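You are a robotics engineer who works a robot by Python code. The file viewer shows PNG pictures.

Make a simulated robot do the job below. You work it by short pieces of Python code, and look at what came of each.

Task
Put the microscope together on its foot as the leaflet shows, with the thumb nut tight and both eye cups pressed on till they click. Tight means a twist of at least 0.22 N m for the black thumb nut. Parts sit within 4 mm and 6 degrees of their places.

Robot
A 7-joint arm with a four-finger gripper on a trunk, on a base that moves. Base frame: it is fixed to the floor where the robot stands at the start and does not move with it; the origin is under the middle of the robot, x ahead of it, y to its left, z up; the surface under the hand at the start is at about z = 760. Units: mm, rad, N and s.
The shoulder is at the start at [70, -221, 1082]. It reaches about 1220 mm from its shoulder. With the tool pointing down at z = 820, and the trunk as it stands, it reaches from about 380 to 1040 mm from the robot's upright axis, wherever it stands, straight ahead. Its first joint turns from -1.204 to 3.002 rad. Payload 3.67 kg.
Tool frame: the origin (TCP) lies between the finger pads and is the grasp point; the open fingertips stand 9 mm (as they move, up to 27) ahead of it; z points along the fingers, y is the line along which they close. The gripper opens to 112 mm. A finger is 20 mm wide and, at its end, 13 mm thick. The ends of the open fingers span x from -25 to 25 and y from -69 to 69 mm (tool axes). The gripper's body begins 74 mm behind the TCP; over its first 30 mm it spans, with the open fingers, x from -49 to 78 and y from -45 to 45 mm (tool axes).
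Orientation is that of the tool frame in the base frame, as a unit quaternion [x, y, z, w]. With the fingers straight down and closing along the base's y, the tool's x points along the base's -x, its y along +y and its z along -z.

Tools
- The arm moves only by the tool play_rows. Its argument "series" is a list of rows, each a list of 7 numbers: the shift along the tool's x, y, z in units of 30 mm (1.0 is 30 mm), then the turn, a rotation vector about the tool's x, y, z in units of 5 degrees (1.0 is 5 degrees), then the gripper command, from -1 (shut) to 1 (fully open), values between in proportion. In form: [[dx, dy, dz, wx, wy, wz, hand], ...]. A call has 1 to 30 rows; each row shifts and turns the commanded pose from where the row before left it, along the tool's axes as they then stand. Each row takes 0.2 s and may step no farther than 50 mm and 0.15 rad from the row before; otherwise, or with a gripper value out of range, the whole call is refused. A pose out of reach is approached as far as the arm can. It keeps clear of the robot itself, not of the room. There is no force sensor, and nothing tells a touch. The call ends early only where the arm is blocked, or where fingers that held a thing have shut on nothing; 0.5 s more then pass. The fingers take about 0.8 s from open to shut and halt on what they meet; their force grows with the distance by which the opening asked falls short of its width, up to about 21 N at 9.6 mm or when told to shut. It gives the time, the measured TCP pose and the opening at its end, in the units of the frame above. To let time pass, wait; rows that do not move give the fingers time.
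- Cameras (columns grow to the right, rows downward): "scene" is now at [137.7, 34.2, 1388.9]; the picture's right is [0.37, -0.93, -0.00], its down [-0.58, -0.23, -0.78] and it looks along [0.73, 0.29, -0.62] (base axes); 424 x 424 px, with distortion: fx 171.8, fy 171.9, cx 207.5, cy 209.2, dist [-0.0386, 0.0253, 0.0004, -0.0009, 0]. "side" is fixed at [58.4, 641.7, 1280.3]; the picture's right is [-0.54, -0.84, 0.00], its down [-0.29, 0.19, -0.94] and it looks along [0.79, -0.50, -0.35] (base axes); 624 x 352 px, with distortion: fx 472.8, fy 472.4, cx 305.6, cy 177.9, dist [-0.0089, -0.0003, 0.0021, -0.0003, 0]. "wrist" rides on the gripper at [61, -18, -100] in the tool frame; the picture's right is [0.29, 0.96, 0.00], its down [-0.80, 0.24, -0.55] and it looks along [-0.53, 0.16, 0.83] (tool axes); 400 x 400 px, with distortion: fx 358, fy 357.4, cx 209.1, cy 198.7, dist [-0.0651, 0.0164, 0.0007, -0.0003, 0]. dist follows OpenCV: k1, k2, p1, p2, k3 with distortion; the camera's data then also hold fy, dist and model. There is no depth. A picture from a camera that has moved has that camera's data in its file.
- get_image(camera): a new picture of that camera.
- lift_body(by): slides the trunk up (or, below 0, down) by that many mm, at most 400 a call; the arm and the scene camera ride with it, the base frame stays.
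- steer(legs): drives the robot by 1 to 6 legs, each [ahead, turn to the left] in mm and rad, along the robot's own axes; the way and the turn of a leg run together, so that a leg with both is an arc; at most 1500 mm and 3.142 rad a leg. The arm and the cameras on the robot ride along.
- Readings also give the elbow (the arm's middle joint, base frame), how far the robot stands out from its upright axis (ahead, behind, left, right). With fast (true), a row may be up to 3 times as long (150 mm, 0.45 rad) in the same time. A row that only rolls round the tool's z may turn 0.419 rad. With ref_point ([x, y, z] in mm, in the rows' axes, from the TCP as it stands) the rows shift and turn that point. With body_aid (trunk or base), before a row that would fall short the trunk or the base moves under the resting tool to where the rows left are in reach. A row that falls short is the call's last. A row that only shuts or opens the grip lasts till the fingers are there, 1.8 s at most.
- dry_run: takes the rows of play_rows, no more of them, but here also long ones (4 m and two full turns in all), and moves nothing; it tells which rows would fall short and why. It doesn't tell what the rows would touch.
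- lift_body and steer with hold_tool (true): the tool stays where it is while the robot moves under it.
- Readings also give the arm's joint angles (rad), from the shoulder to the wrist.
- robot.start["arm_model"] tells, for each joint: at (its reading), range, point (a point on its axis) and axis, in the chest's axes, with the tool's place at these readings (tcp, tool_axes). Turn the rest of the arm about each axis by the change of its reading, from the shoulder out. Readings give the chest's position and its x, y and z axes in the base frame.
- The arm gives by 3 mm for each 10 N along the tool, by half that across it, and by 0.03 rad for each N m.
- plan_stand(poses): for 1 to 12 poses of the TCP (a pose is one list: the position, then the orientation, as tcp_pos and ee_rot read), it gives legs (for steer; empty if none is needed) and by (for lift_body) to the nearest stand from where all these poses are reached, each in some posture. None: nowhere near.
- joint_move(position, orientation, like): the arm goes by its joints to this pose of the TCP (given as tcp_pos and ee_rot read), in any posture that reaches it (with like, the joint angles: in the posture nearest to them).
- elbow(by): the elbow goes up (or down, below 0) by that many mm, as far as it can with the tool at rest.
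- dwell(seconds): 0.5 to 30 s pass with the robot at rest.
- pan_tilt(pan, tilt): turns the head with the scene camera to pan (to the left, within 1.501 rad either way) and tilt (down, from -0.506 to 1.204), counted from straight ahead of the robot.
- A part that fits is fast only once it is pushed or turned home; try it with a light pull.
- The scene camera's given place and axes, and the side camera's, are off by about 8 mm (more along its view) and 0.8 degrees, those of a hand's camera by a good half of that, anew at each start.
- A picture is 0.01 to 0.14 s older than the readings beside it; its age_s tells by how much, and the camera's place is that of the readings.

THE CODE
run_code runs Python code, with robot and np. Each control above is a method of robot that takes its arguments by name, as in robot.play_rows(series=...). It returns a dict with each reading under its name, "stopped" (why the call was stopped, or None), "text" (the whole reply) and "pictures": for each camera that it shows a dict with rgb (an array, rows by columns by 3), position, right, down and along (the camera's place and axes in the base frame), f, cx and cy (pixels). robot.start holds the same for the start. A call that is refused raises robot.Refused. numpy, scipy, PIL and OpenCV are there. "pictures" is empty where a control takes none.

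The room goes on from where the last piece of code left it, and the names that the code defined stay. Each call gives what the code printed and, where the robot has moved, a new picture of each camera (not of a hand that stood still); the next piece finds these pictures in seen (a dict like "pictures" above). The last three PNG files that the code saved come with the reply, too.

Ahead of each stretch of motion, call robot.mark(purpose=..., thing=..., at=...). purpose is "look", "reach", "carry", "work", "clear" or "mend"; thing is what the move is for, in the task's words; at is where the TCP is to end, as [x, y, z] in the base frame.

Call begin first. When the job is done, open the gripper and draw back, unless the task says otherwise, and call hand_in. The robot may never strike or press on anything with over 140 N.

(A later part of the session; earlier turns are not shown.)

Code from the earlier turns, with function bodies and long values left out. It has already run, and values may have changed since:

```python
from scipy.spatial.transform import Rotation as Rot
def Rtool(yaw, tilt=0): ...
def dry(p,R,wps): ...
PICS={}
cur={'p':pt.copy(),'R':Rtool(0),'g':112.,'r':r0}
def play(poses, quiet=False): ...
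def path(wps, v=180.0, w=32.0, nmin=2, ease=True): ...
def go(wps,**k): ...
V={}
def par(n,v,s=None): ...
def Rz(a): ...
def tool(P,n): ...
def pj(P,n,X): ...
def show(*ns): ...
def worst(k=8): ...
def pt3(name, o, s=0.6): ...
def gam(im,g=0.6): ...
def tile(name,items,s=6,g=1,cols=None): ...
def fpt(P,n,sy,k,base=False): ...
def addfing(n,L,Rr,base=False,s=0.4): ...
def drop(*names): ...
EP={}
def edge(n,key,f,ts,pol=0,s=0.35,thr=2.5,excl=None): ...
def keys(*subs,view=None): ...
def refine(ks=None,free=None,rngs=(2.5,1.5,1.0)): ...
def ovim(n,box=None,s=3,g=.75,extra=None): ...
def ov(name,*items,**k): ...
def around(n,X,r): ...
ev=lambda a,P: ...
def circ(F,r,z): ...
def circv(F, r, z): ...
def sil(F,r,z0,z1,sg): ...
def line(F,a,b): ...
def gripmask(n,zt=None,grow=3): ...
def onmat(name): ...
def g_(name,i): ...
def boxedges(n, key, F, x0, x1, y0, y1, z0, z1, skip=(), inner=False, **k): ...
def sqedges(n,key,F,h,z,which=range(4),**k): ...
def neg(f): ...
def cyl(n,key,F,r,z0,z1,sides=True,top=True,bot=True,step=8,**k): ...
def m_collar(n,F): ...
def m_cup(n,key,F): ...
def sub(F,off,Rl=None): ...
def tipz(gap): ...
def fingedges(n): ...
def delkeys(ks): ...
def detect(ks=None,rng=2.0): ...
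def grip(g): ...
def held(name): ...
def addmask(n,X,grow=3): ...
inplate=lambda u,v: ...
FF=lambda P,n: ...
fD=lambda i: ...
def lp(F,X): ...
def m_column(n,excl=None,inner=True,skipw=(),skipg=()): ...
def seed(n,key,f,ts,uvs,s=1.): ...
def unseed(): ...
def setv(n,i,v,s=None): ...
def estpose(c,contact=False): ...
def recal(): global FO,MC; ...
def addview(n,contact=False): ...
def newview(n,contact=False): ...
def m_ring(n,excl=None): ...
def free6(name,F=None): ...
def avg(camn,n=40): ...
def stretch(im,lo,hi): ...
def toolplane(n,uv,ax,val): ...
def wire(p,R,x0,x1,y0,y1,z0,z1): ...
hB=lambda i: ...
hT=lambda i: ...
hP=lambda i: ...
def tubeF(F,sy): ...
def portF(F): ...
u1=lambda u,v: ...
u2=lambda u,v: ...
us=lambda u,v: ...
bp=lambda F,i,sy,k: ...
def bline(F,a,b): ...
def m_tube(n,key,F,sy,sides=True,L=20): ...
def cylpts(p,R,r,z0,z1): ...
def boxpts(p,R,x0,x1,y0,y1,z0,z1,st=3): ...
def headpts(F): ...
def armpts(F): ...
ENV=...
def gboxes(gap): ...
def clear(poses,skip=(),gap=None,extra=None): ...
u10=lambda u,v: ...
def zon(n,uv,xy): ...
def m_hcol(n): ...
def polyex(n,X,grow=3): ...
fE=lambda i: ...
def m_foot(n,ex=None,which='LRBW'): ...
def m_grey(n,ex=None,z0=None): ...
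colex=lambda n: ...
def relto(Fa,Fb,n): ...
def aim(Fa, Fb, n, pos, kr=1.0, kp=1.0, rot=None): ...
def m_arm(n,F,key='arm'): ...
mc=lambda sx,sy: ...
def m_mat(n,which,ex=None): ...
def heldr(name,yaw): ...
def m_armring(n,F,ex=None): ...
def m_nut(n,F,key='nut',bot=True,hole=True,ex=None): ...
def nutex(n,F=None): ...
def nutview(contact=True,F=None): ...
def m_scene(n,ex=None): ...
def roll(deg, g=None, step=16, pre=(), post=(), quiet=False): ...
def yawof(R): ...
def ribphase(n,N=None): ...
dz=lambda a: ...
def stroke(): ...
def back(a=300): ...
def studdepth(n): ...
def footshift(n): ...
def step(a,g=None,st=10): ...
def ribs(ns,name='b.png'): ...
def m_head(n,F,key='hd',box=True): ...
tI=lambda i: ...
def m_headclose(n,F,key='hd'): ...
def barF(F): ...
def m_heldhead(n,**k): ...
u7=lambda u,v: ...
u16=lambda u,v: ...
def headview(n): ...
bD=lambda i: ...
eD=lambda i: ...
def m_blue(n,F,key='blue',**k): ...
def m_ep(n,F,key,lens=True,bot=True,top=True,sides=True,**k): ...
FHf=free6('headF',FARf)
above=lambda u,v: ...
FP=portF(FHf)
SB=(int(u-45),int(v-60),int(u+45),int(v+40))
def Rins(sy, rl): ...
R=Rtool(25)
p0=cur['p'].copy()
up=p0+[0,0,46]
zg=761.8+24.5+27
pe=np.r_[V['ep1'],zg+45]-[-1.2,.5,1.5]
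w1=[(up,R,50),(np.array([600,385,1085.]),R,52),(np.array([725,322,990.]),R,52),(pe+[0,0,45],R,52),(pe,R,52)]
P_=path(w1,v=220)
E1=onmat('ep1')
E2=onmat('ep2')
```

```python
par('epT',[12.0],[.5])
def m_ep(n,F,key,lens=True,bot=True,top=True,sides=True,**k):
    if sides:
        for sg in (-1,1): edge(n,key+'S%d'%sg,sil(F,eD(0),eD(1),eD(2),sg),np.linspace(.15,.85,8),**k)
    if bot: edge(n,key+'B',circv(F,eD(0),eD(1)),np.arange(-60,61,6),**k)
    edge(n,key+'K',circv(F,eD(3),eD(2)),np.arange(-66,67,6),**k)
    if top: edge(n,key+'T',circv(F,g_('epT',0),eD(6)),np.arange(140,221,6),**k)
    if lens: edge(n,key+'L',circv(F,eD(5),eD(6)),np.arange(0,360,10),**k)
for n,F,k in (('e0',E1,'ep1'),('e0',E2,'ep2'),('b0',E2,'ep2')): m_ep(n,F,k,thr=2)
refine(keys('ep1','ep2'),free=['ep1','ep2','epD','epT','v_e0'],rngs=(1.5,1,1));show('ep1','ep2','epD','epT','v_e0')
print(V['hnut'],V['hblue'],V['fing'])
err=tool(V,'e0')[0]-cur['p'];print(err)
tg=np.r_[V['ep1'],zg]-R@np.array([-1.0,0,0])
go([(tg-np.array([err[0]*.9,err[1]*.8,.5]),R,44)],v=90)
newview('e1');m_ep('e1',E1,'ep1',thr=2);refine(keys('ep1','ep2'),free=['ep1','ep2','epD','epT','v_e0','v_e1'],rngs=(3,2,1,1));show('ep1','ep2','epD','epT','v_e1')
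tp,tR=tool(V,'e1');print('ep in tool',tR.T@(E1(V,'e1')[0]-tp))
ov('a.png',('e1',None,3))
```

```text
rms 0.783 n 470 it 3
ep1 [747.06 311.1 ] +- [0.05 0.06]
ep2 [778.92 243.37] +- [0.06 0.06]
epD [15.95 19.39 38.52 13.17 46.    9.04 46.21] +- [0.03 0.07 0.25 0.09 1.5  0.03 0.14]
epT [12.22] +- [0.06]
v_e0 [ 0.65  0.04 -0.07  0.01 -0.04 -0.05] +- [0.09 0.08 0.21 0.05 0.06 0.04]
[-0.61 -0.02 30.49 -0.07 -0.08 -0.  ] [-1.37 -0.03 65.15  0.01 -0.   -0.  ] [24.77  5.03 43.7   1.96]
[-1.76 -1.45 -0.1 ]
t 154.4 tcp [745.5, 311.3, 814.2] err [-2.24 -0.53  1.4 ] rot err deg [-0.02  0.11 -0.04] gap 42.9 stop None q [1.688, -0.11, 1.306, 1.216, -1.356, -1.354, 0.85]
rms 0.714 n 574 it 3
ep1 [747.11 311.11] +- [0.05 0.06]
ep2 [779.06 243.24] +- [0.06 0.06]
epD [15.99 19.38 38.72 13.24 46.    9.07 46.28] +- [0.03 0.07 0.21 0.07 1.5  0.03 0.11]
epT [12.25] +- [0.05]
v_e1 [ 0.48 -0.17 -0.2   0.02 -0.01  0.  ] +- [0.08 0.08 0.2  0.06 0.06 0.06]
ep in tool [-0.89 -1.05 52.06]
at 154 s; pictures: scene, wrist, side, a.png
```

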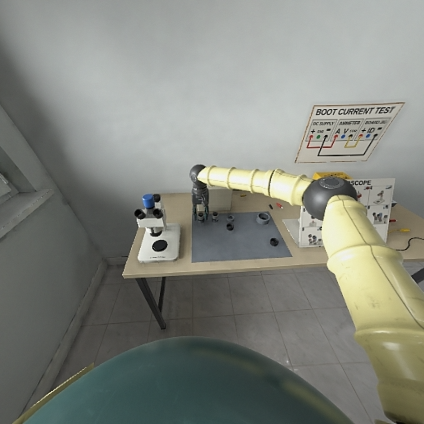

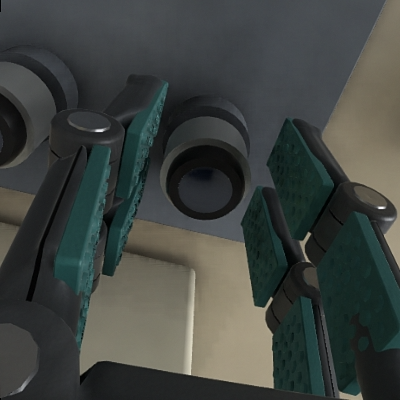

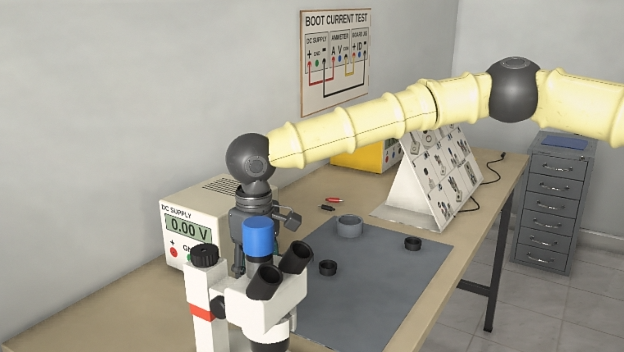

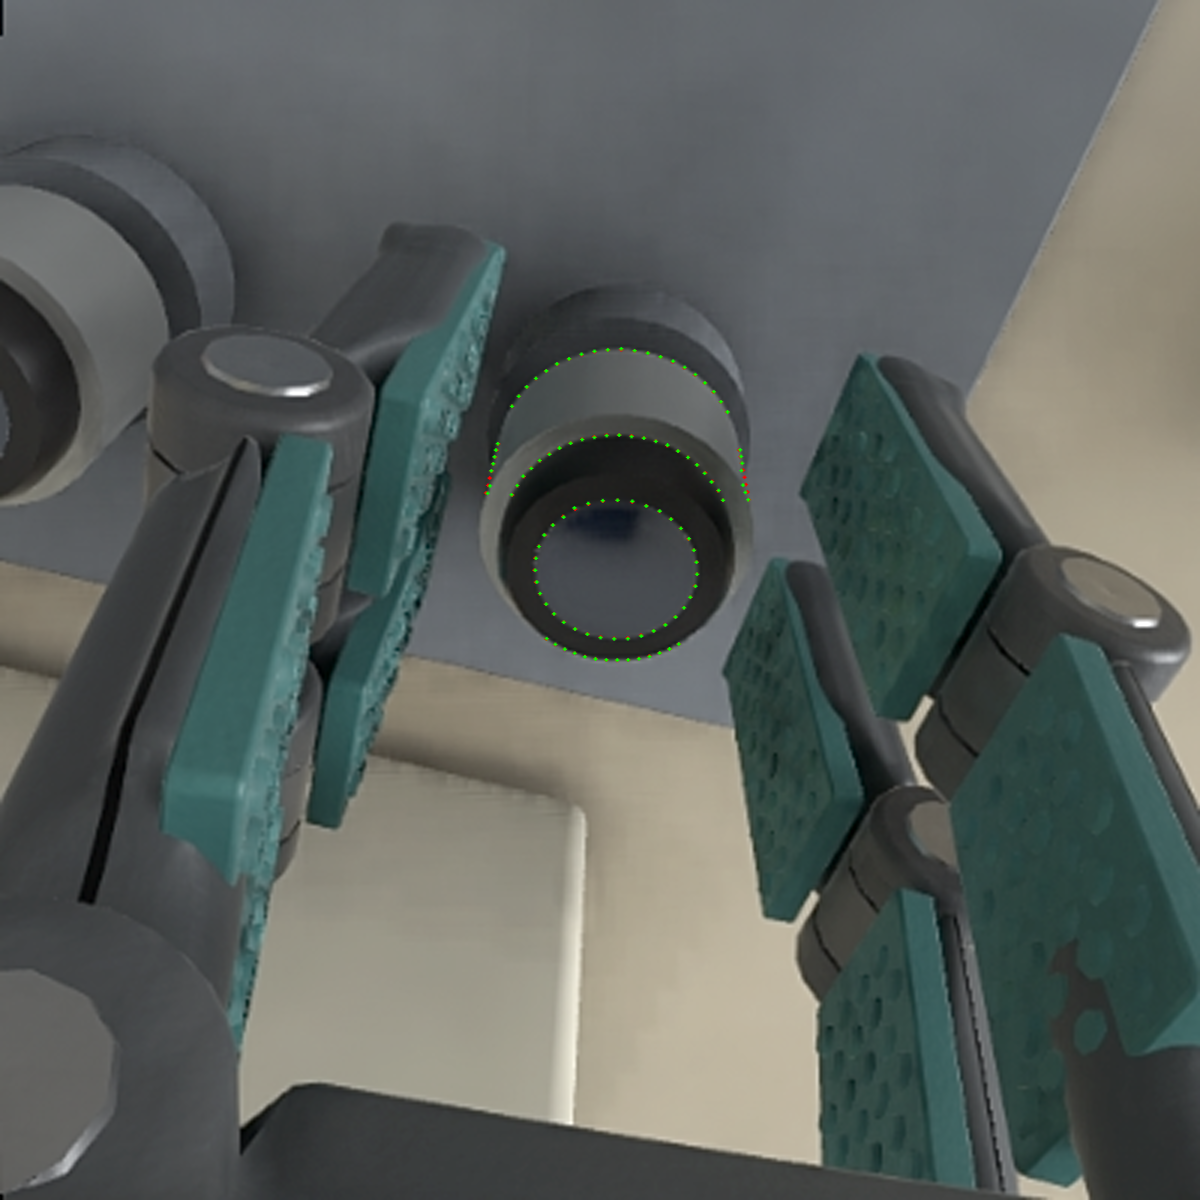

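```python
play([(cur['p']+R@np.array([0,-.7,0]),R,36),(cur['p']+R@np.array([0,-.7,0]),R,18)])
newview('e2',contact=True);par('hep1',[-1,0,52,0,0,0],[3,1,2,1,1,.001]);HE1=held('hep1');m_ep('e2',HE1,'he1',thr=2);refine(keys('he1'),free=['hep1'],rngs=(3,2,1,1));show('hep1')
qL,QL=tubeF(FHf,1)(V,'b4');qR,QR=tubeF(FHf,-1)(V,'b4');ax=QL[:,2]
def slerp(Ra,Rb,s): return Ra@Rot.from_rotvec(s*Rot.from_matrix(Ra.T@Rb).as_rotvec()).as_matrix()
RL=Rins(1,-15);e_=np.array([-1.5,.5,1.5])
pa=qL+ax*12-RL@V['hep1'][:3]-e_;p0=cur['p'].copy()
w2=[(p0+[0,0,35],R),(np.array([725,312,920.]),slerp(R,RL,.1)),(np.array([560,325,1075.]),slerp(R,RL,.55)),(np.array([455,380,1095.]),slerp(R,RL,.92)),(pa+ax*25,RL),(pa,RL)]
P_=path(w2,v=180);XE=np.array([[-17,15,-16,16,5,52.]])
print(len(P_),clear(P_[2:],gap=31,extra=XE,skip=('ep1',)));print(np.array([a[0] for a in P_]).round())
print(dry(cur['p'],cur['R'],[(a[0],a[1]) for a in P_]))
ov('a.png',('e2',(100,60,320,280),4))
```

```text
t 155.4 tcp [745.8, 310.9, 815.7] err [-2.24 -0.3   2.9 ] rot err deg [ 0.16 -0.2  -0.04] gap 30.8 stop None q [1.691, -0.106, 1.304, 1.225, -1.36, -1.347, 0.855]
rms 0.334 n 84 it 0
hep1 [-1.36 -0.22 51.92  0.28  0.12  0.  ] +- [0.11 0.17 0.15 0.23 0.16 0.  ]
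16 {'head': (10.0, 13, 16), 'blue': (19.6, 13, 16)}
[[ 748.  311.  826.]
 [ 748.  311.  854.]
 [ 738.  312.  890.]
 [ 723.  312.  924.]
 [ 704.  313.  955.]
 [ 680.  314.  986.]
 [ 652.  316. 1015.]
 [ 622.  318. 1041.]
 [ 590.  321. 1062.]
 [ 560.  325. 1075.]
 [ 527.  335. 1084.]
 [ 491.  354. 1091.]
 [ 461.  375. 1095.]
 [ 436.  400. 1082.]
 [ 434.  412. 1061.]
 [ 443.  414. 1049.]]
every row is in reach
at 155 s; pictures: scene, wrist, side, a.png
```

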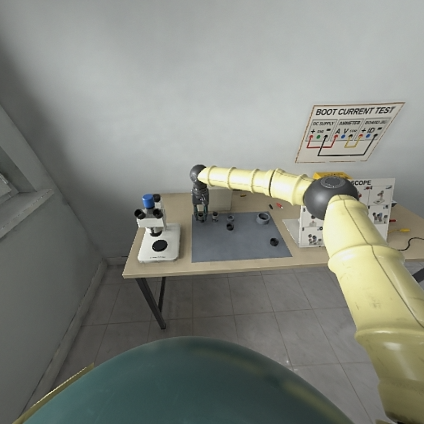

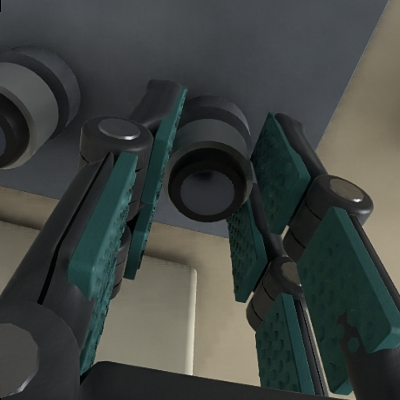

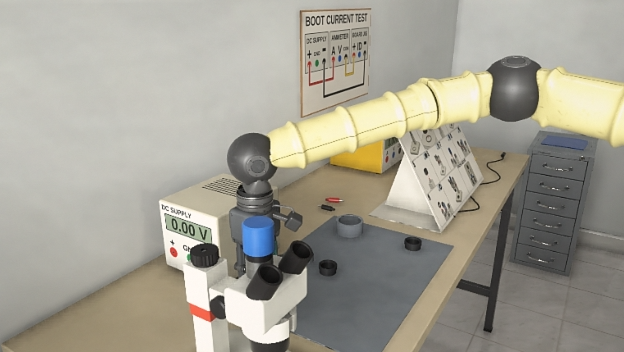

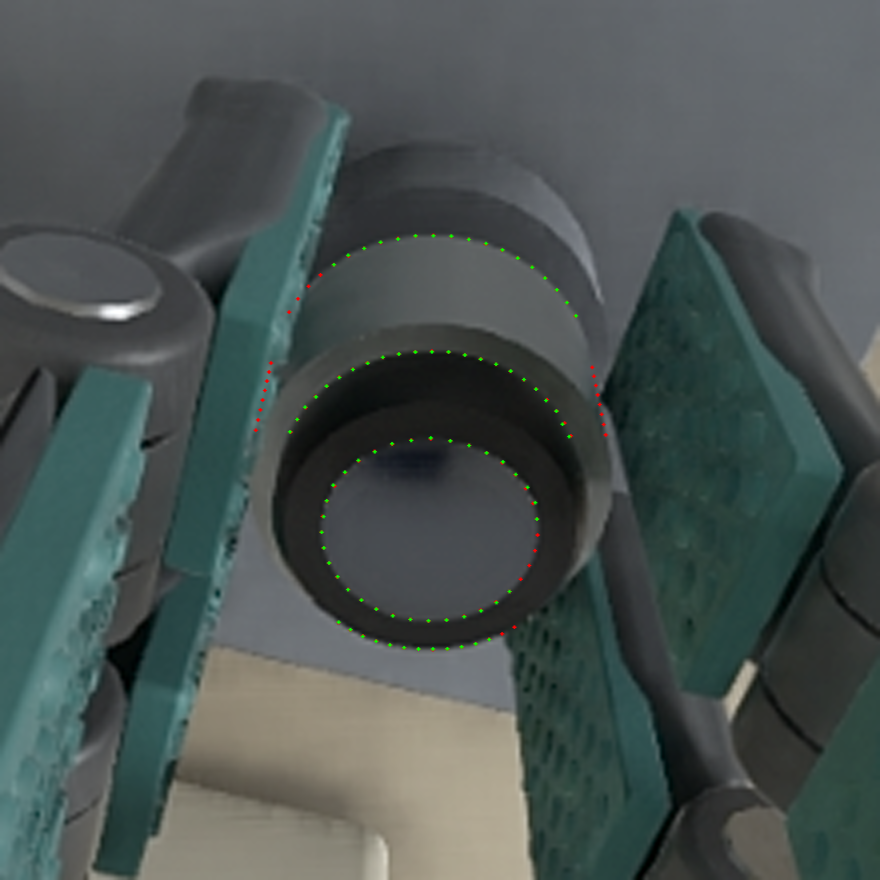

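```python
w2=[(p0+[0,0,42],R),(np.array([725,312,925.]),slerp(R,RL,.1)),(np.array([560,322,1080.]),slerp(R,RL,.55)),(np.array([452,375,1105.]),slerp(R,RL,.92)),(pa+ax*36,RL),(pa,RL)]
P_=path(w2,v=160);print(len(P_),clear(P_[2:],gap=31,extra=XE,skip=('ep1',)))
robot.mark(purpose='carry',thing='eyepiece',at=[float(x) for x in qL+ax*32.5])
play(P_);newview('e3')
par('ebar',[11.55,0],[.3,1.5])
def m_bar(n,F,key,sides=True):
    if sides:
        for sg in (-1,1): edge(n,key+'b%d'%sg,sil(F,g_('ebar',0),2,13,sg),np.linspace(.1,.9,6))
    edge(n,key+'bB',circv(F,g_('ebar',0),g_('ebar',1)),np.arange(-48,49,8))
for n in ('e3','e3:side'):
    m_ep(n,HE1,'he1',thr=2);m_bar(n,HE1,'he1',sides=':' in n)
    for sy in (1,-1): m_tube(n,'hd',FHf,sy)
SB2=(225,215,335,315)
ov('a.png',('e3',(0,0,340,340),3),('e3:side',SB2,8))
```

```text
19 {'head': (10.0, 16, 16), 'blue': (19.6, 16, 16)}
t 159.7 tcp [440.8, 414.9, 1050.7] err [-1.82  1.03  2.02] rot err deg [0.12 0.14 0.16] gap 30.8 stop None q [2.215, -0.215, 1.503, 1.833, -1.543, -1.239, 1.932]
at 160 s; pictures: scene, wrist, side, a.png
```

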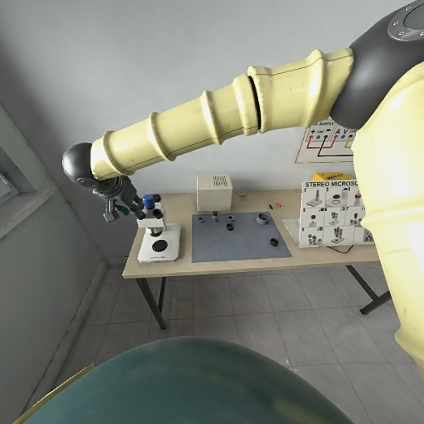

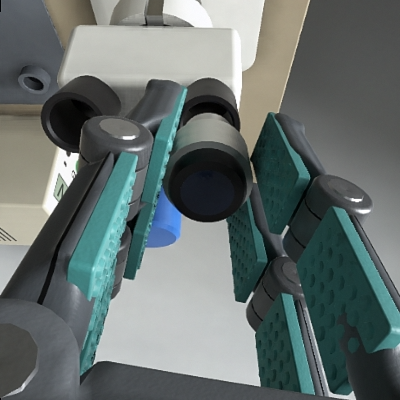

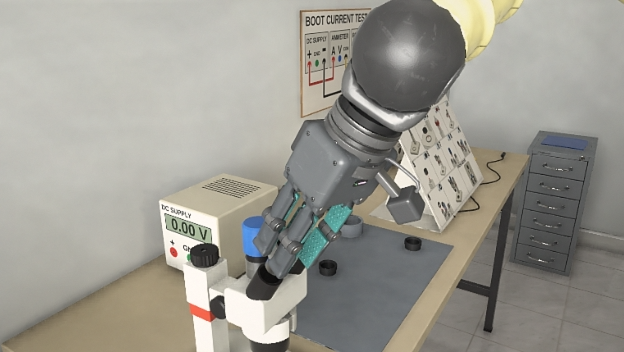

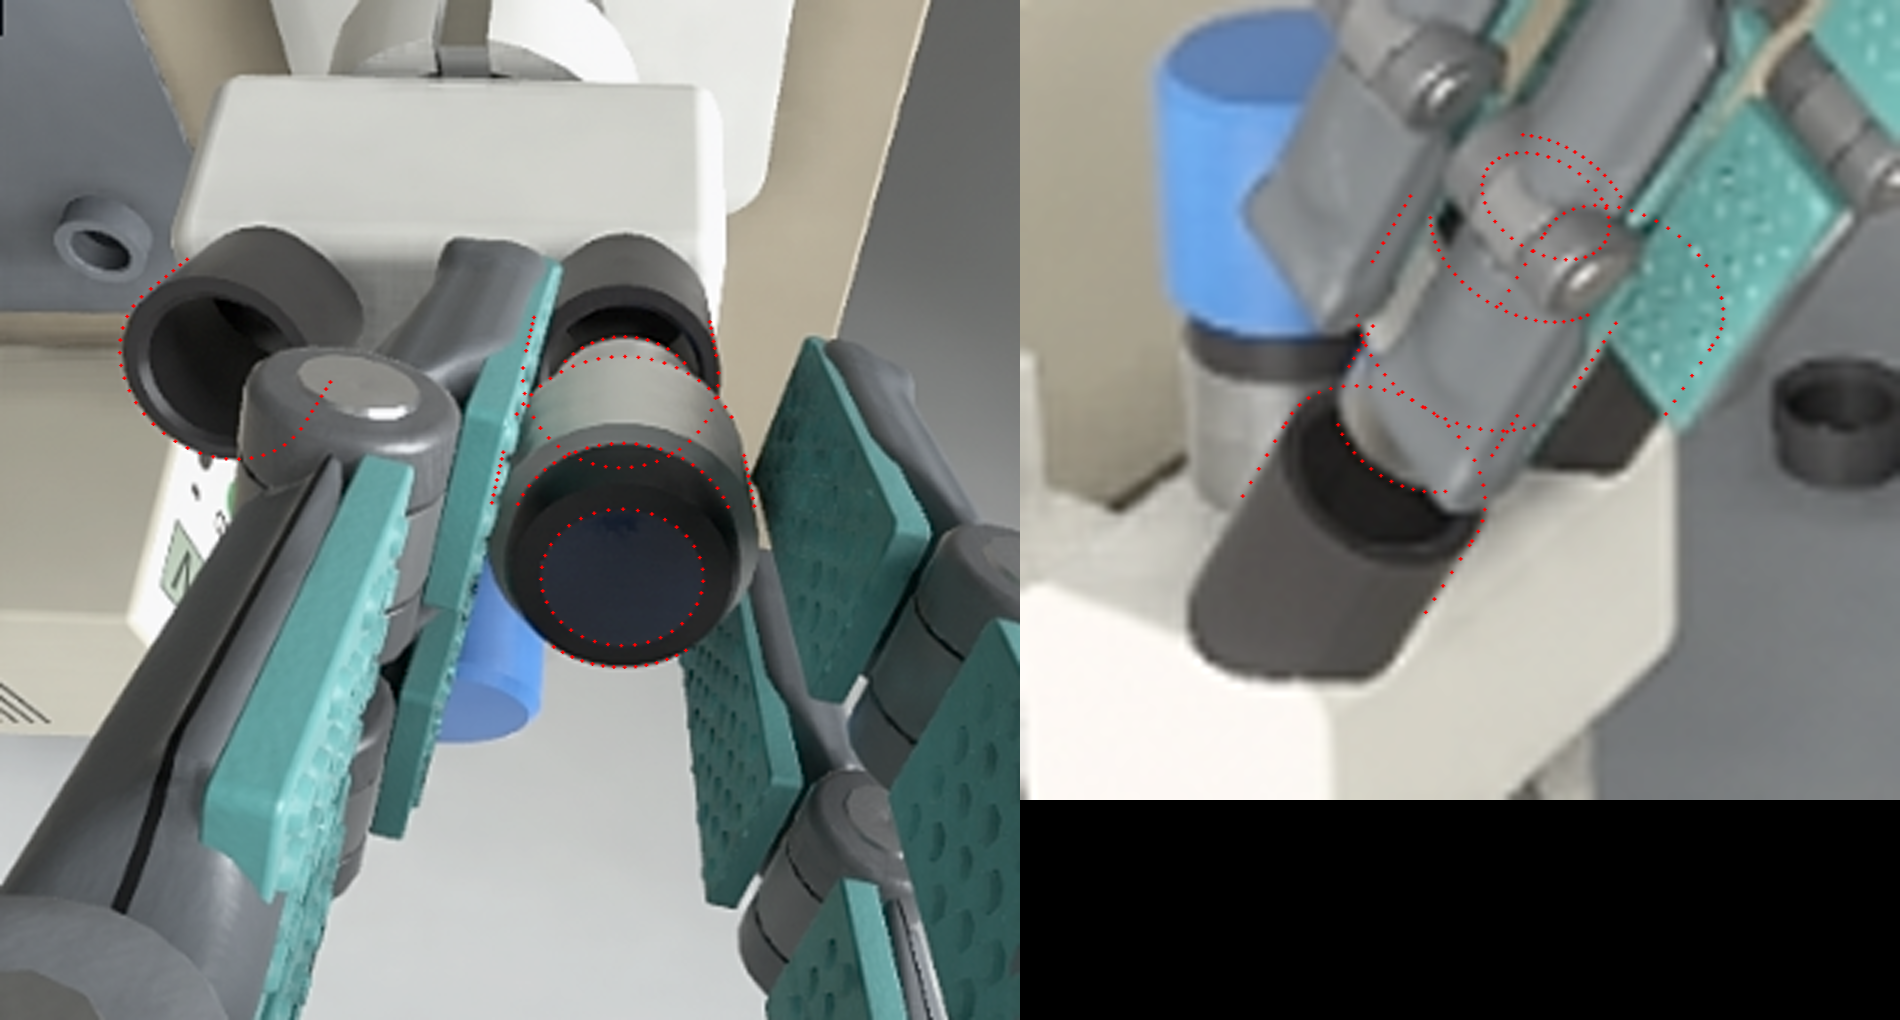

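```python
TL=tubeF(FHf,1);TR=tubeF(FHf,-1)
delkeys(keys(view='e3:side'));delkeys([('e3','hdt1'),('e3','hdt1s1'),('e3','hdt1s-1')])
def m_mouth(n,T,key,full=False):
    edge(n,key+'o',circv(T,hT(4),-.2),np.arange(-56,57,7),thr=2);edge(n,key+'i',circv(T,g_('tubeI',1),lambda P:-P['tubeI'][2]),np.arange(-42,43,7),thr=2)
    for sg in (-1,1): edge(n,key+'s%d'%sg,sil(T,hT(4),-25,0,sg),np.linspace(.1,.9,6))
m_mouth('e3',TL,'mL');m_mouth('e3',TR,'mR')
n='e3:side'
for sg in (-1,1):
    f=sil(HE1,g_('ebar',0),2,13,sg)
    if pj(V,n,f(V,n,np.array([.5])))[0,0]<275: edge(n,'he1b',f,np.linspace(.0,.8,6));edge(n,'he1bB',circv(HE1,g_('ebar',0),g_('ebar',1)),sg*np.arange(0,80,8))
BP=sub(FP,lambda P:[0,0,-19.]);
refine(keys(view='e3')+keys(view='e3:side'),free=['hep1','v_e3','ebar'],rngs=(2,1.5,1,1));show('hep1','v_e3','ebar');print(relto(HE1,TL,'e3'))
ov('a.png',('e3',(30,60,270,240),5),('e3:side',(240,240,300,305),10),g=.55)
```

```text
rms 0.524 n 277 it 0
hep1 [-1.31 -0.28 51.98  0.38  0.29 -0.  ] +- [0.06 0.07 0.1  0.11 0.11 0.  ]
v_e3 [-0.04 -0.39 -0.05  0.    0.01 -0.03] +- [0.11 0.09 0.1  0.05 0.05 0.05]
ebar [11.59  1.  ] +- [0.1  0.29]
(array([-0.17,  0.27, 12.1 ]), array([ -0.16,   0.48, -14.93]))
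at 160 s; pictures: a.png
```

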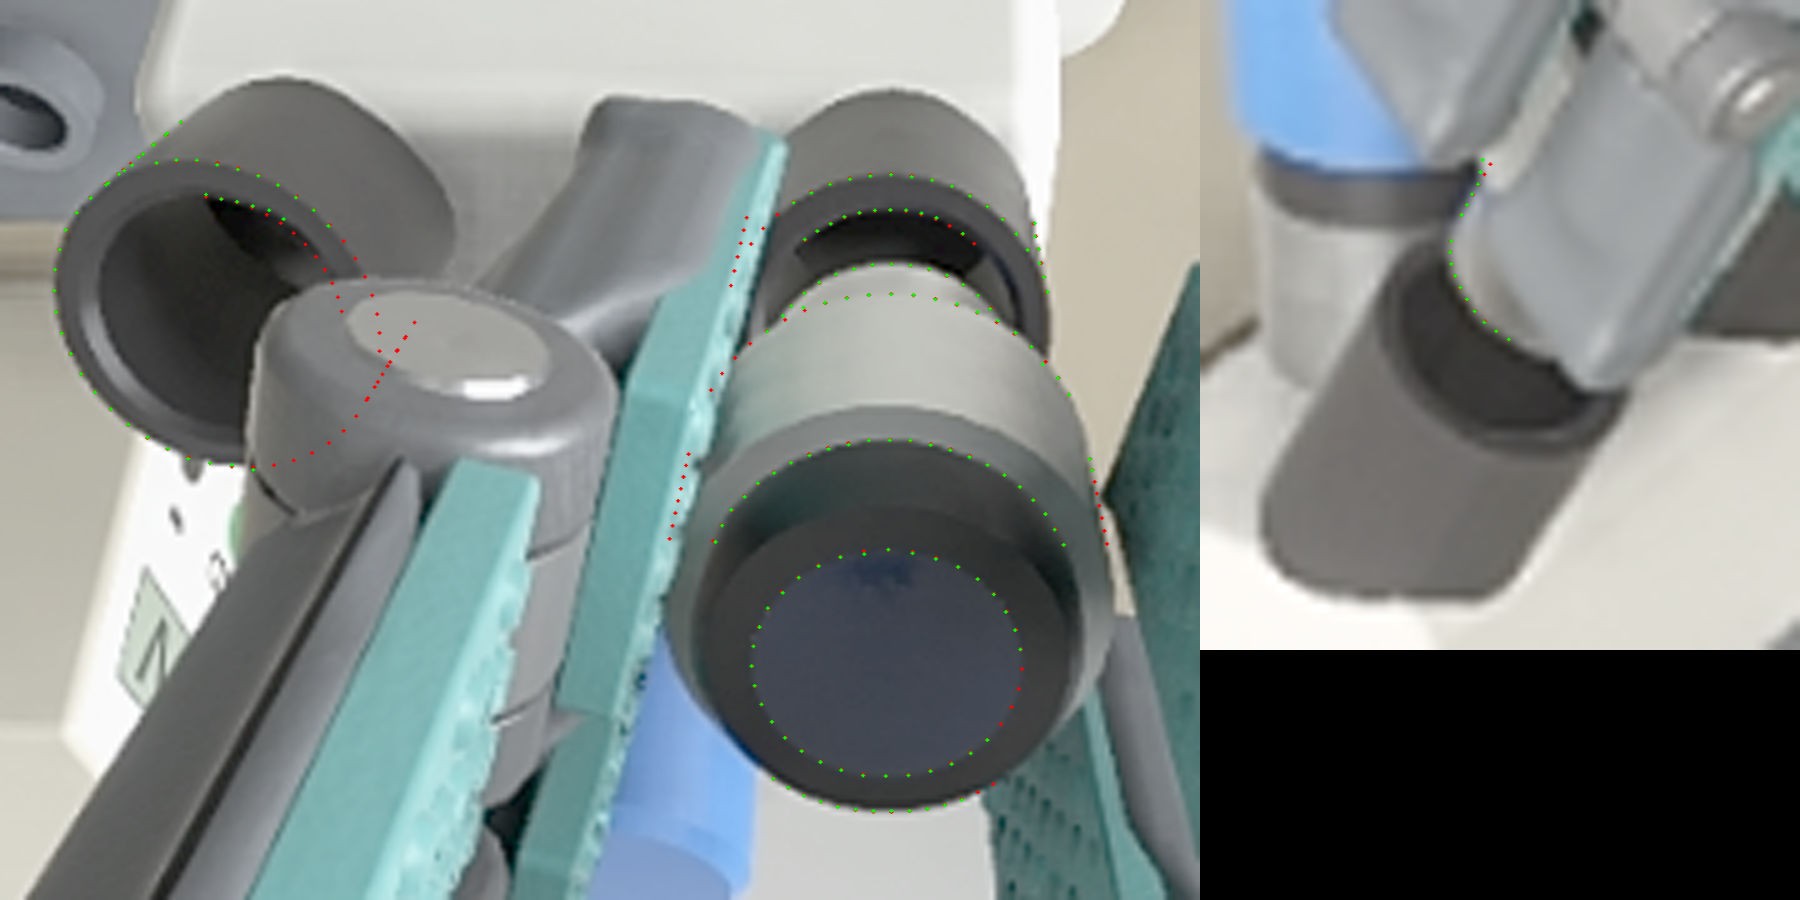

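```python
p1,R1=aim(HE1,TL,'e3',[0,0.1,2],kr=.7,rot=Rz(-15));p2,_=aim(HE1,TL,'e3',[0,0.1,-20.3],kr=.7,rot=Rz(-15))
go([(p1,R1),(p2,R1)],v=28)
newview('e4',contact=True);n='e4'
par('hep1b',V['hep1'],[1,1,5,1,1,.001]);HE1b=held('hep1b');m_ep(n,HE1b,'he1',thr=2);m_tube(n,'hd',FHf,-1);m_mouth(n,TR,'mR')
refine(keys(view=n),free=['hep1b','v_e4'],rngs=(2.5,1.5,1,1));show('hep1b','v_e4');print(relto(HE1b,TL,n));print('err in tube frame',QL.T@(tool(V,n)[0]-cur['p']),'before',QL.T@(tool(V,'e3')[0]-PICS['e3']['cp']))
ov('a.png',(n,(0,60,280,300),4),(n+':side',SB2,8),g=.6)
```

```text
t 161.3 tcp [455.9, 420.5, 1022.9] err [-1.4   0.04  2.36] rot err deg [ 0.07 -0.14  0.15] gap 30.8 stop None q [2.19, -0.234, 1.457, 1.82, -1.587, -1.21, 1.946]
rms 0.588 n 142 it 1
hep1b [-1.11 -0.28 51.96  0.39  0.61  0.  ] +- [0.11 0.15 0.15 0.2  0.16 0.  ]
v_e4 [-0.59 -0.   -0.48  0.01  0.01 -0.01] +- [0.23 0.07 0.16 0.06 0.06 0.06]
(array([ -0.52,  -0.2 , -19.66]), array([ -0.16,   0.26, -14.87]))
err in tube frame [-0.74  1.02  2.66] before [-0.23  1.22  2.04]
at 161 s; pictures: scene, wrist, side, a.png
```

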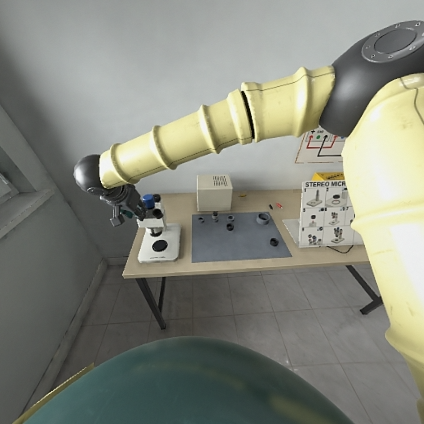

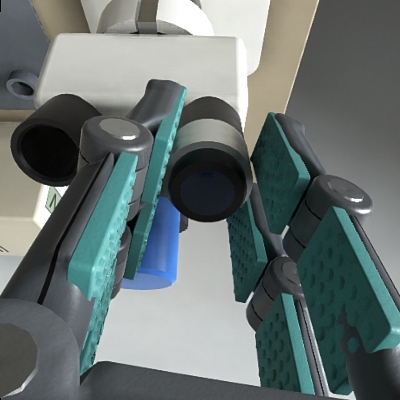

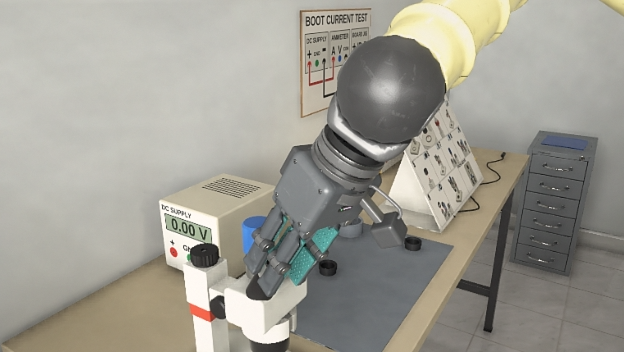

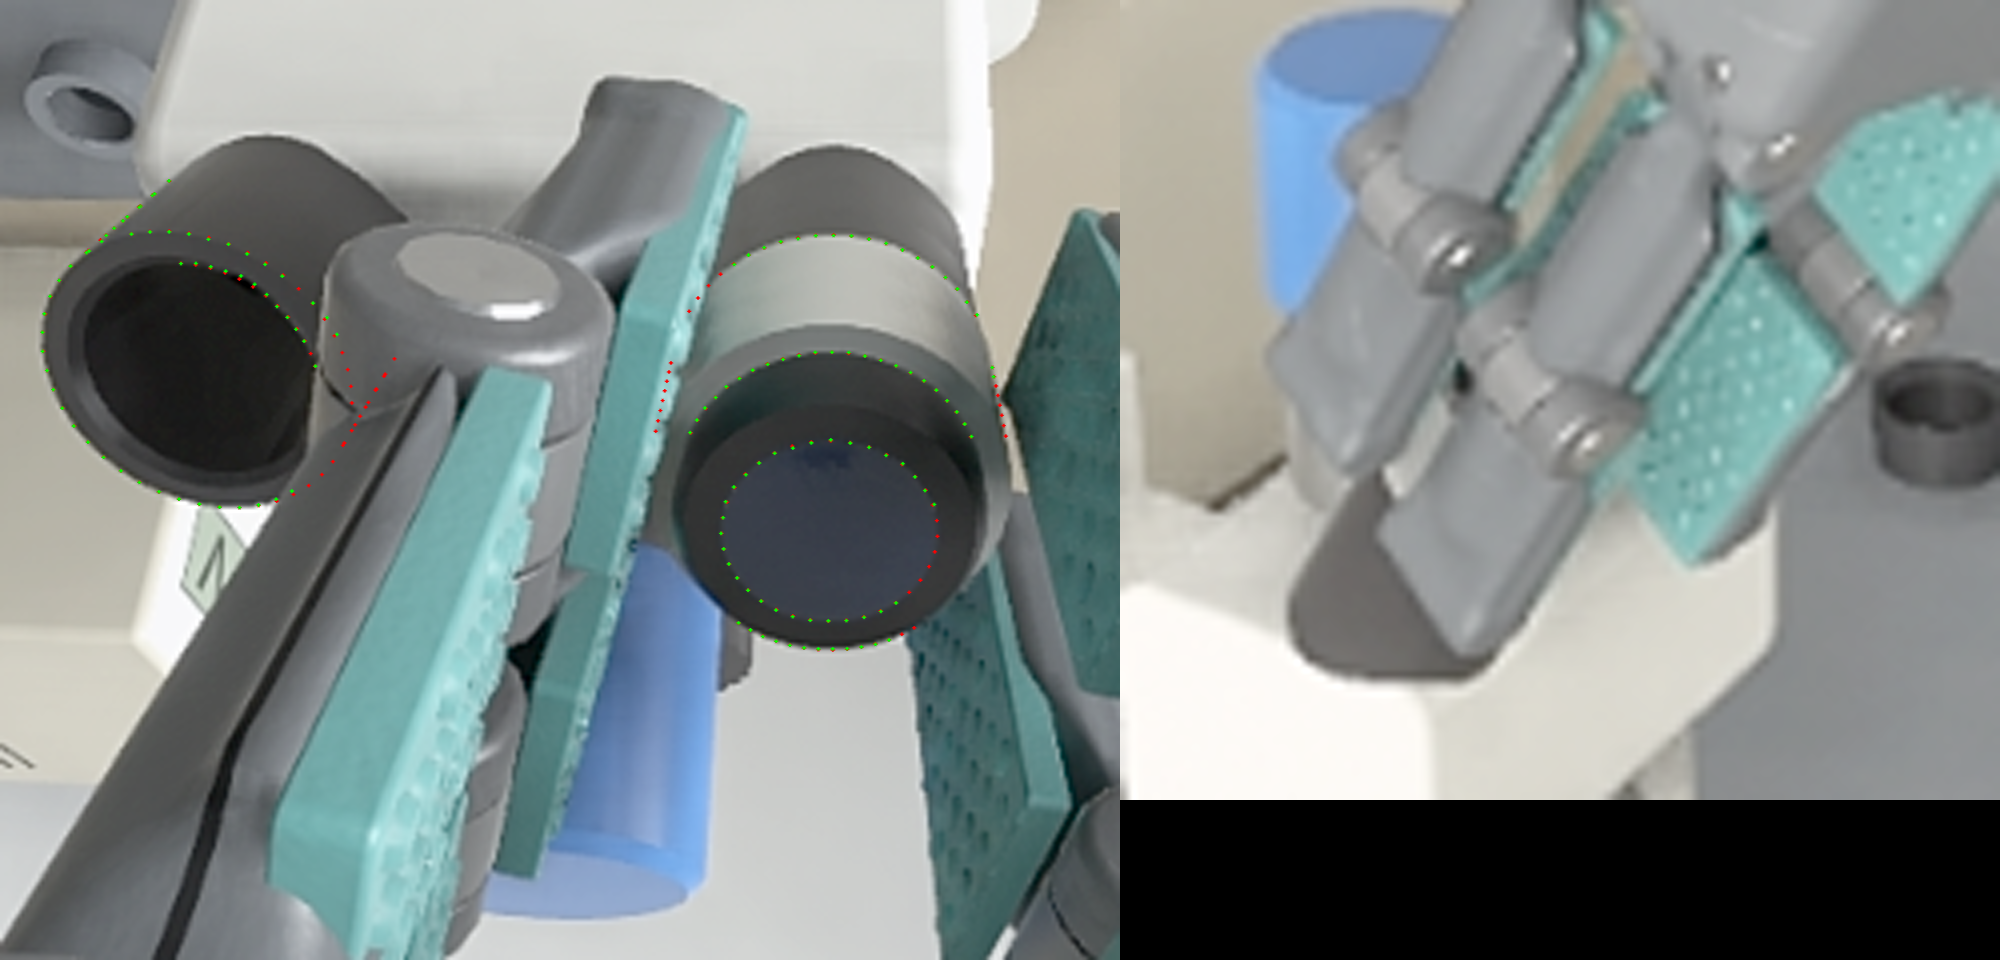

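```python
ENV['ep1']=np.vstack([cylpts(qL,QL,16,0,19.5),cylpts(qL,QL,13.3,19,27)])
p0=cur['p'].copy();R0=cur['R'].copy();out=p0+ax*44
pe=np.r_[V['ep2'],zg+45]-R@np.array([-1.2,0,0])-[-1.8,-1.0,.5]
P0=[(p0,R0,40),(p0+ax*8,R0,40),(p0+ax*27,R0,40),(out,R0,40)]
w1=[(np.array([465,365,1075.]),slerp(R0,R,.12),46),(np.array([570,295,1050.]),slerp(R0,R,.55),50),(np.array([745,247,945.]),R,52),(pe+[0,0,35],R,52),(pe,R,52)]
sv=dict(cur);cur.update(p=out,g=40);P_=path(w1,v=190);cur.update(sv)
c0=clear(P0,skip=('ep1',));c1=clear(P_);print(len(P_),c0,c1)
if min(v[0] for v in c1.values())>12:
    robot.mark(purpose='clear',thing='eyepiece',at=[float(x) for x in out]);play(P0)
    robot.mark(purpose='reach',thing='second eyepiece',at=[float(x) for x in np.r_[V['ep2'],zg]]);play(P_)
    newview('e5');m_ep('e5',E2,'ep2',thr=2)
    ov('a.png',('e5',(60,0,340,240),4),('e5:side',SB2,8))
```

```text
14 {'head': (4.4, 0, 11), 'blue': (8.5, 0, 6)} {'head': (39.0, 3, 11), 'blue': (26.0, 2, 11), 'ep1': (24.6, 0, 11), 'ep2': (23.8, 13, 11), 'psu': (38.5, 13, 1)}
t 162.8 tcp [434.4, 411.6, 1059.2] err [-2.95  0.44  0.56] rot err deg [ 0.16 -0.11 -0.18] gap 39.4 stop None q [2.234, -0.209, 1.515, 1.843, -1.534, -1.248, 1.948]
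t 165.9 tcp [777.8, 244.6, 858.9] err [-1.97  0.87  1.1 ] rot err deg [ 0.06  0.25 -0.18] gap 50.9 stop None q [1.742, 0.005, 1.316, 1.274, -1.323, -1.382, 0.791]
at 166 s; pictures: scene, wrist, side, a.png
```

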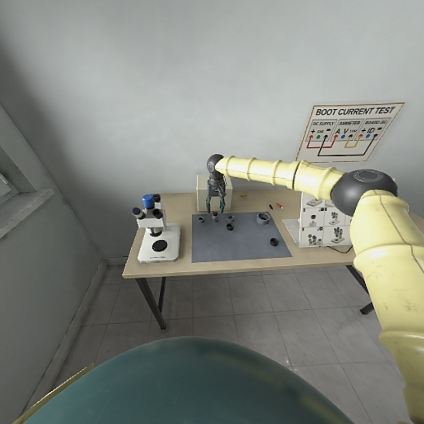

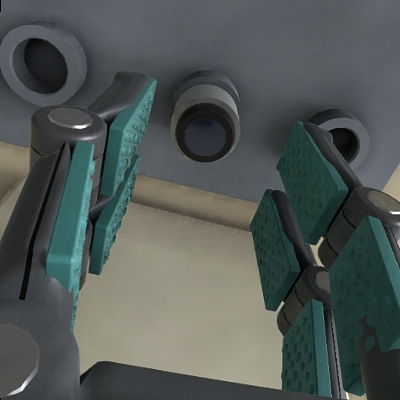

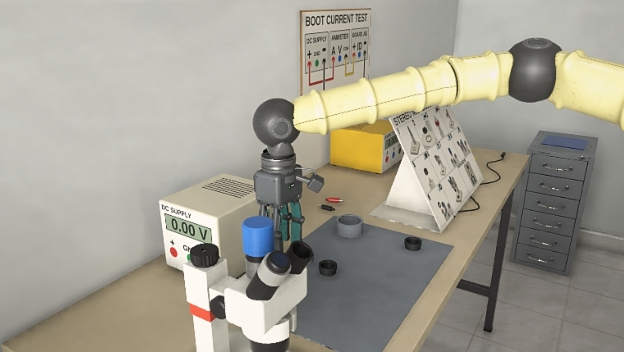

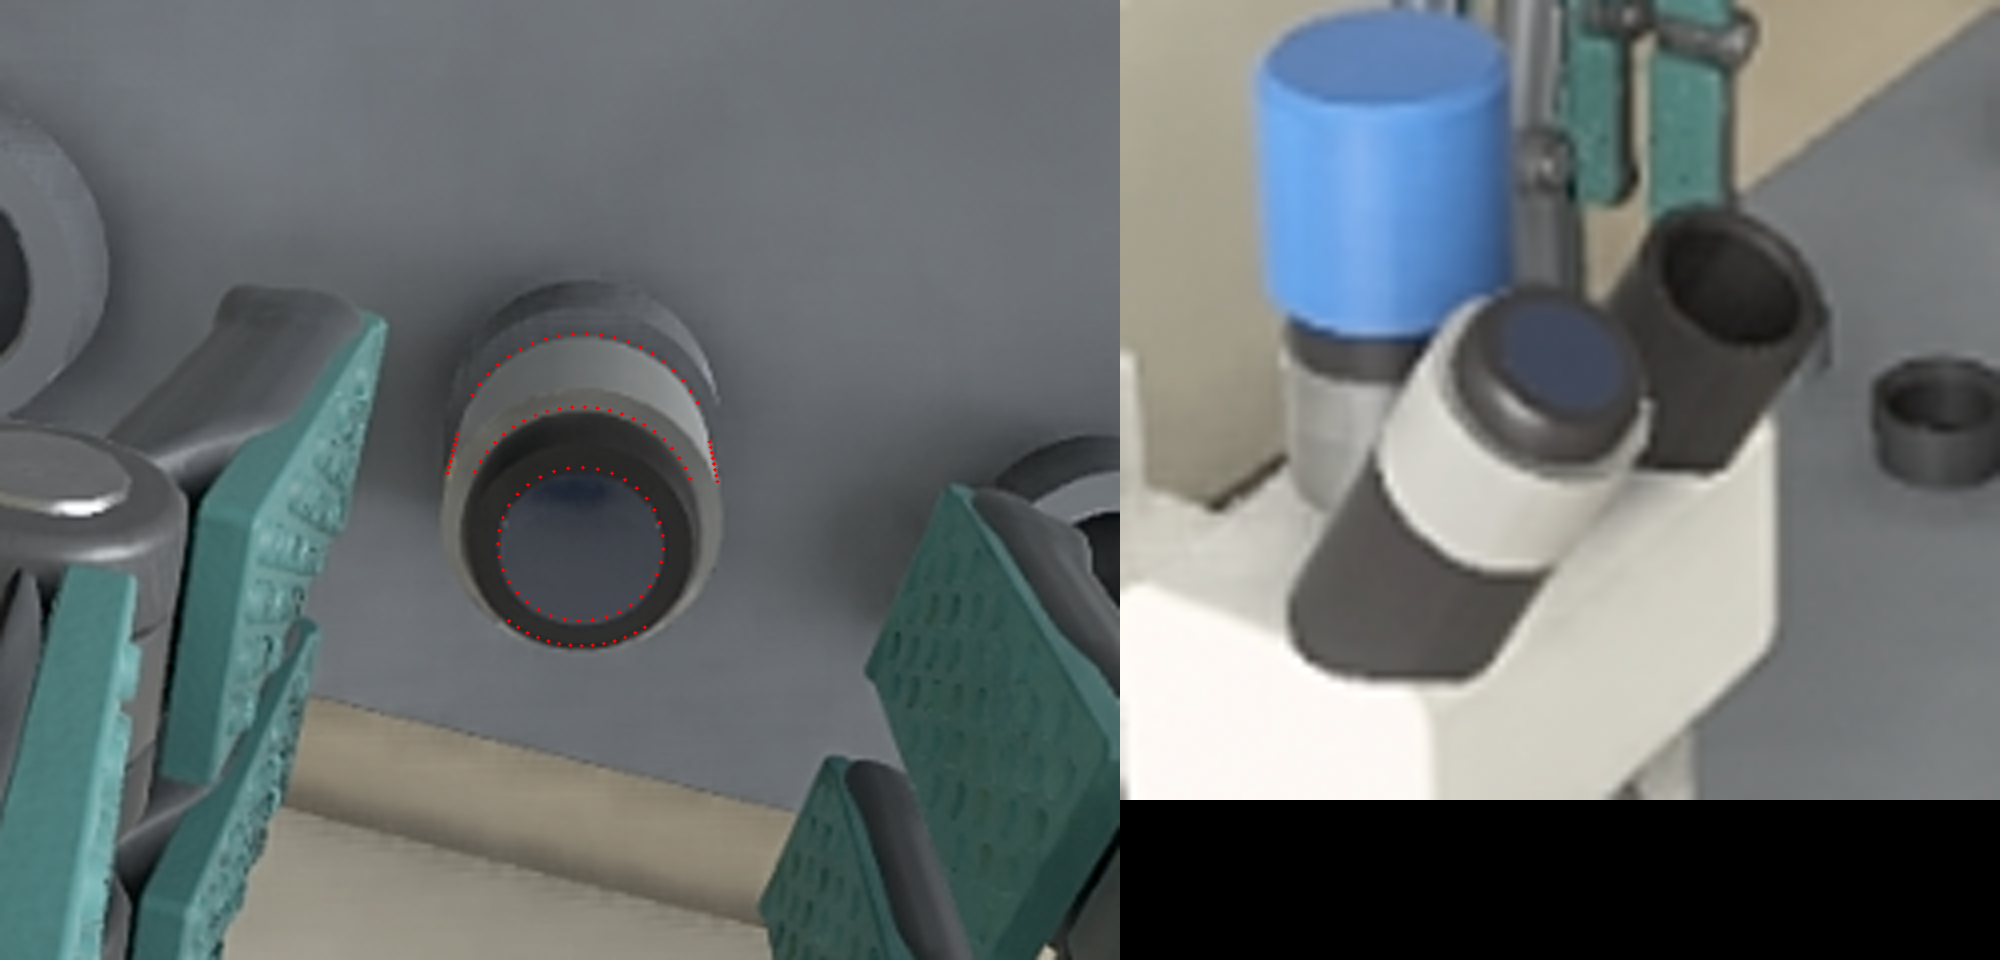

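```python
refine(keys('ep2'),free=['ep2','v_e5'],rngs=(2.5,1.5,1));show('ep2','v_e5')
err=tool(V,'e5')[0]-cur['p'];print(err)
tg=np.r_[V['ep2'],zg]-R@np.array([-1.2,0,0])
go([(tg-np.array([err[0],err[1]*.8,1.0]),R,44)],v=90)
newview('e6');m_ep('e6',E2,'ep2',thr=2);refine(keys('ep2'),free=['ep2','v_e5','v_e6'],rngs=(3,2,1,1));show('ep2','v_e6')
tp,tR=tool(V,'e6');d=tR.T@(E2(V,'e6')[0]-tp);print('ep in tool',d,len(EP[('e6','ep2L')]))
if abs(d[0]+1.2)<1.5 and abs(d[1])<1.8 and len(EP[('e6','ep2L')])>20:
    pc=cur['p']+R@np.array([(d[0]+1.2)*.5,d[1]*.65,0]);play([(pc,R,36),(pc,R,18)])
    newview('e7',contact=True);par('hep2',[-1.3,0,52,0,0,0],[3,1,2,1,1,.001]);HE2=held('hep2');m_ep('e7',HE2,'he2',thr=2);refine(keys('he2'),free=['hep2'],rngs=(3,2,1,1));show('hep2')
    RR=Rins(-1,15);pa=qR+ax*12-RR@V['hep2'][:3]-np.array([-1.6,.6,1.6]);p0=cur['p'].copy()
    w2=[(p0+[0,0,42],R),(np.array([750,248,920.]),slerp(R,RR,.1)),(np.array([580,275,1065.]),slerp(R,RR,.55)),(np.array([480,320,1098.]),slerp(R,RR,.92)),(pa+ax*34,RR),(pa,RR)]
    P_=path(w2,v=160);print(len(P_),clear(P_[2:],gap=31,extra=XE,skip=('ep2',)),clear([(qR+ax*32.3,RR,40)],skip=('head',)))
    print(dry(cur['p'],cur['R'],[(a[0],a[1]) for a in P_]))
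    ov('a.png',('e7',(100,60,320,280),4))
```

```text
rms 0.726 n 345 it 1
ep2 [779.06 243.24] +- [0.02 0.03]
v_e5 [-0.24 -0.23 -0.48  0.01  0.01 -0.  ] +- [0.09 0.09 0.19 0.06 0.06 0.06]
[-2.17  0.4   0.5 ]
t 167.0 tcp [777.6, 242.5, 813.5] err [-2.54  0.09  1.2 ] rot err deg [ 0.15  0.39 -0.18] gap 45.4 stop None q [1.702, 0.002, 1.283, 1.276, -1.351, -1.335, 0.796]
rms 0.685 n 454 it 0
ep2 [779.06 243.25] +- [0.02 0.03]
v_e6 [-0.09 -0.46  0.05  0.03 -0.01 -0.  ] +- [0.06 0.06 0.12 0.06 0.06 0.06]
ep in tool [-2.18 -0.16 51.44] 36
t 168.0 tcp [777.4, 242.0, 815.2] err [-3.23 -0.53  2.9 ] rot err deg [ 0.15  0.39 -0.18] gap 31.0 stop None q [1.702, 0.002, 1.281, 1.274, -1.351, -1.335, 0.794]
rms 0.274 n 87 it 0
hep2 [-2.    0.52 51.63 -1.39 -0.08 -0.  ] +- [0.11 0.16 0.15 0.22 0.16 0.  ]
18 {'head': (9.6, 15, 16), 'blue': (20.7, 15, 16), 'ep1': (22.6, 15, 11)} {'blue': (9.2, 0, 11), 'ep1': (11.7, 0, 12)}
every row is in reach
at 168 s; pictures: scene, wrist, side, a.png
```

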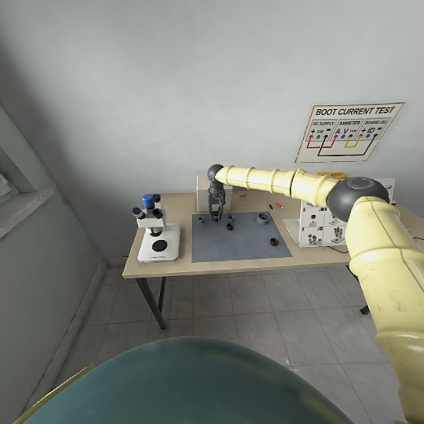

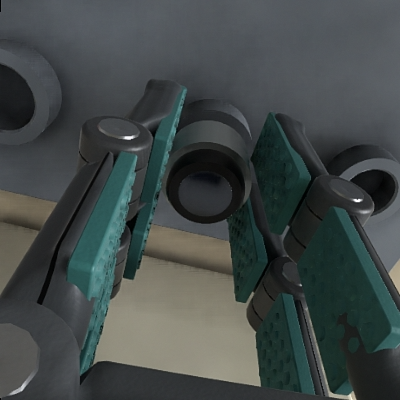

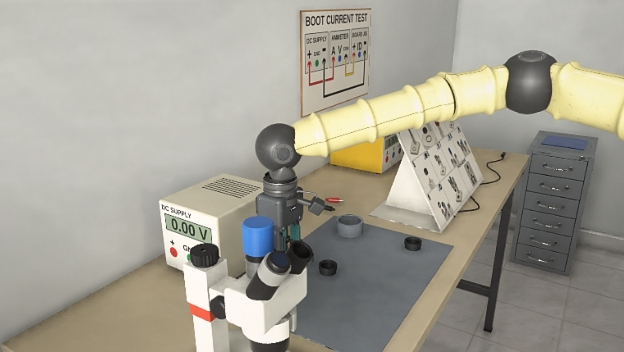

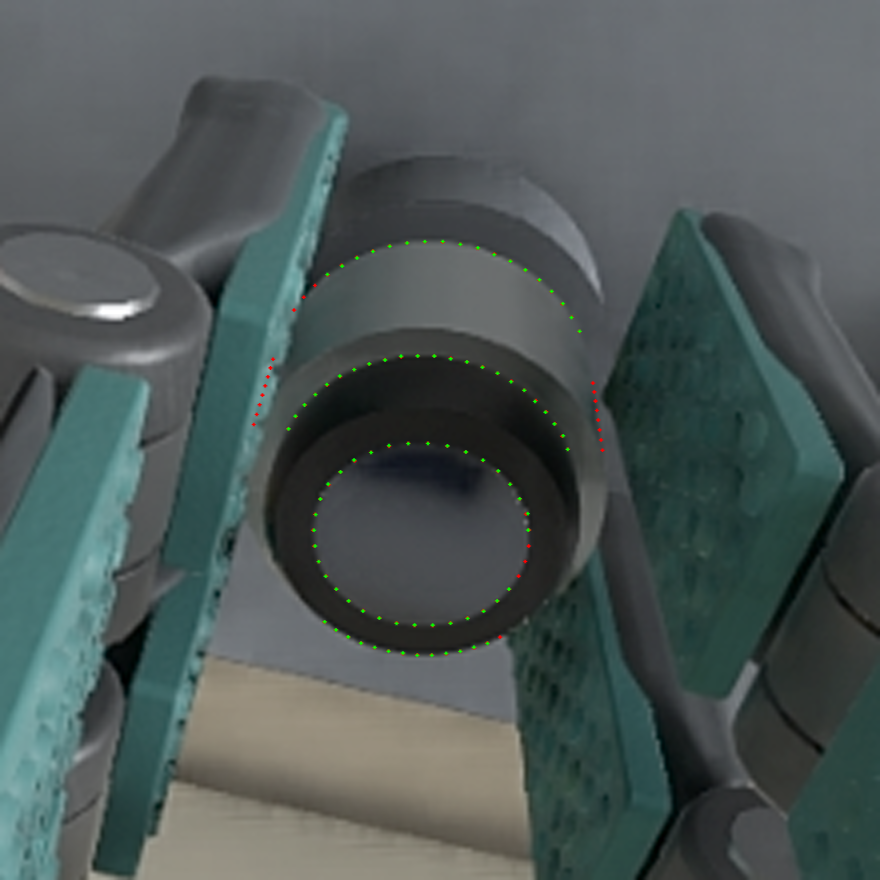

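```python
robot.mark(purpose='carry',thing='second eyepiece',at=[float(x) for x in qR+ax*32.5])
play(P_);newview('e8');n='e8'
delkeys(keys('he2'));par('hep2',V['hep2'],[3,1,2,2,2,.001])
m_ep(n,HE2,'he2',thr=2);m_bar(n,HE2,'he2',sides=False);m_mouth(n,TR,'mR')
par('ep1F',[0,0,-19.5,0,0,0],[.3,.3,1,.5,.5,.001]);E1F=free6('ep1F',TL)
m_ep(n,E1F,'e1f',thr=2);m_ep('e5:side',E1F,'e1f',thr=2,top=False);m_bar(n+':side',HE2,'he2')
ov('a.png',(n,(100,20,400,260),4),(n+':side',(250,200,340,300),8),g=.6)
```

```text
t 172.0 tcp [469.3, 354.9, 1050.7] err [-0.73  0.48  2.64] rot err deg [0.08 0.27 0.01] gap 31.0 stop None q [2.168, -0.089, 1.501, 1.937, -1.587, -1.264, 1.393]
at 172 s; pictures: scene, wrist, side, a.png
```

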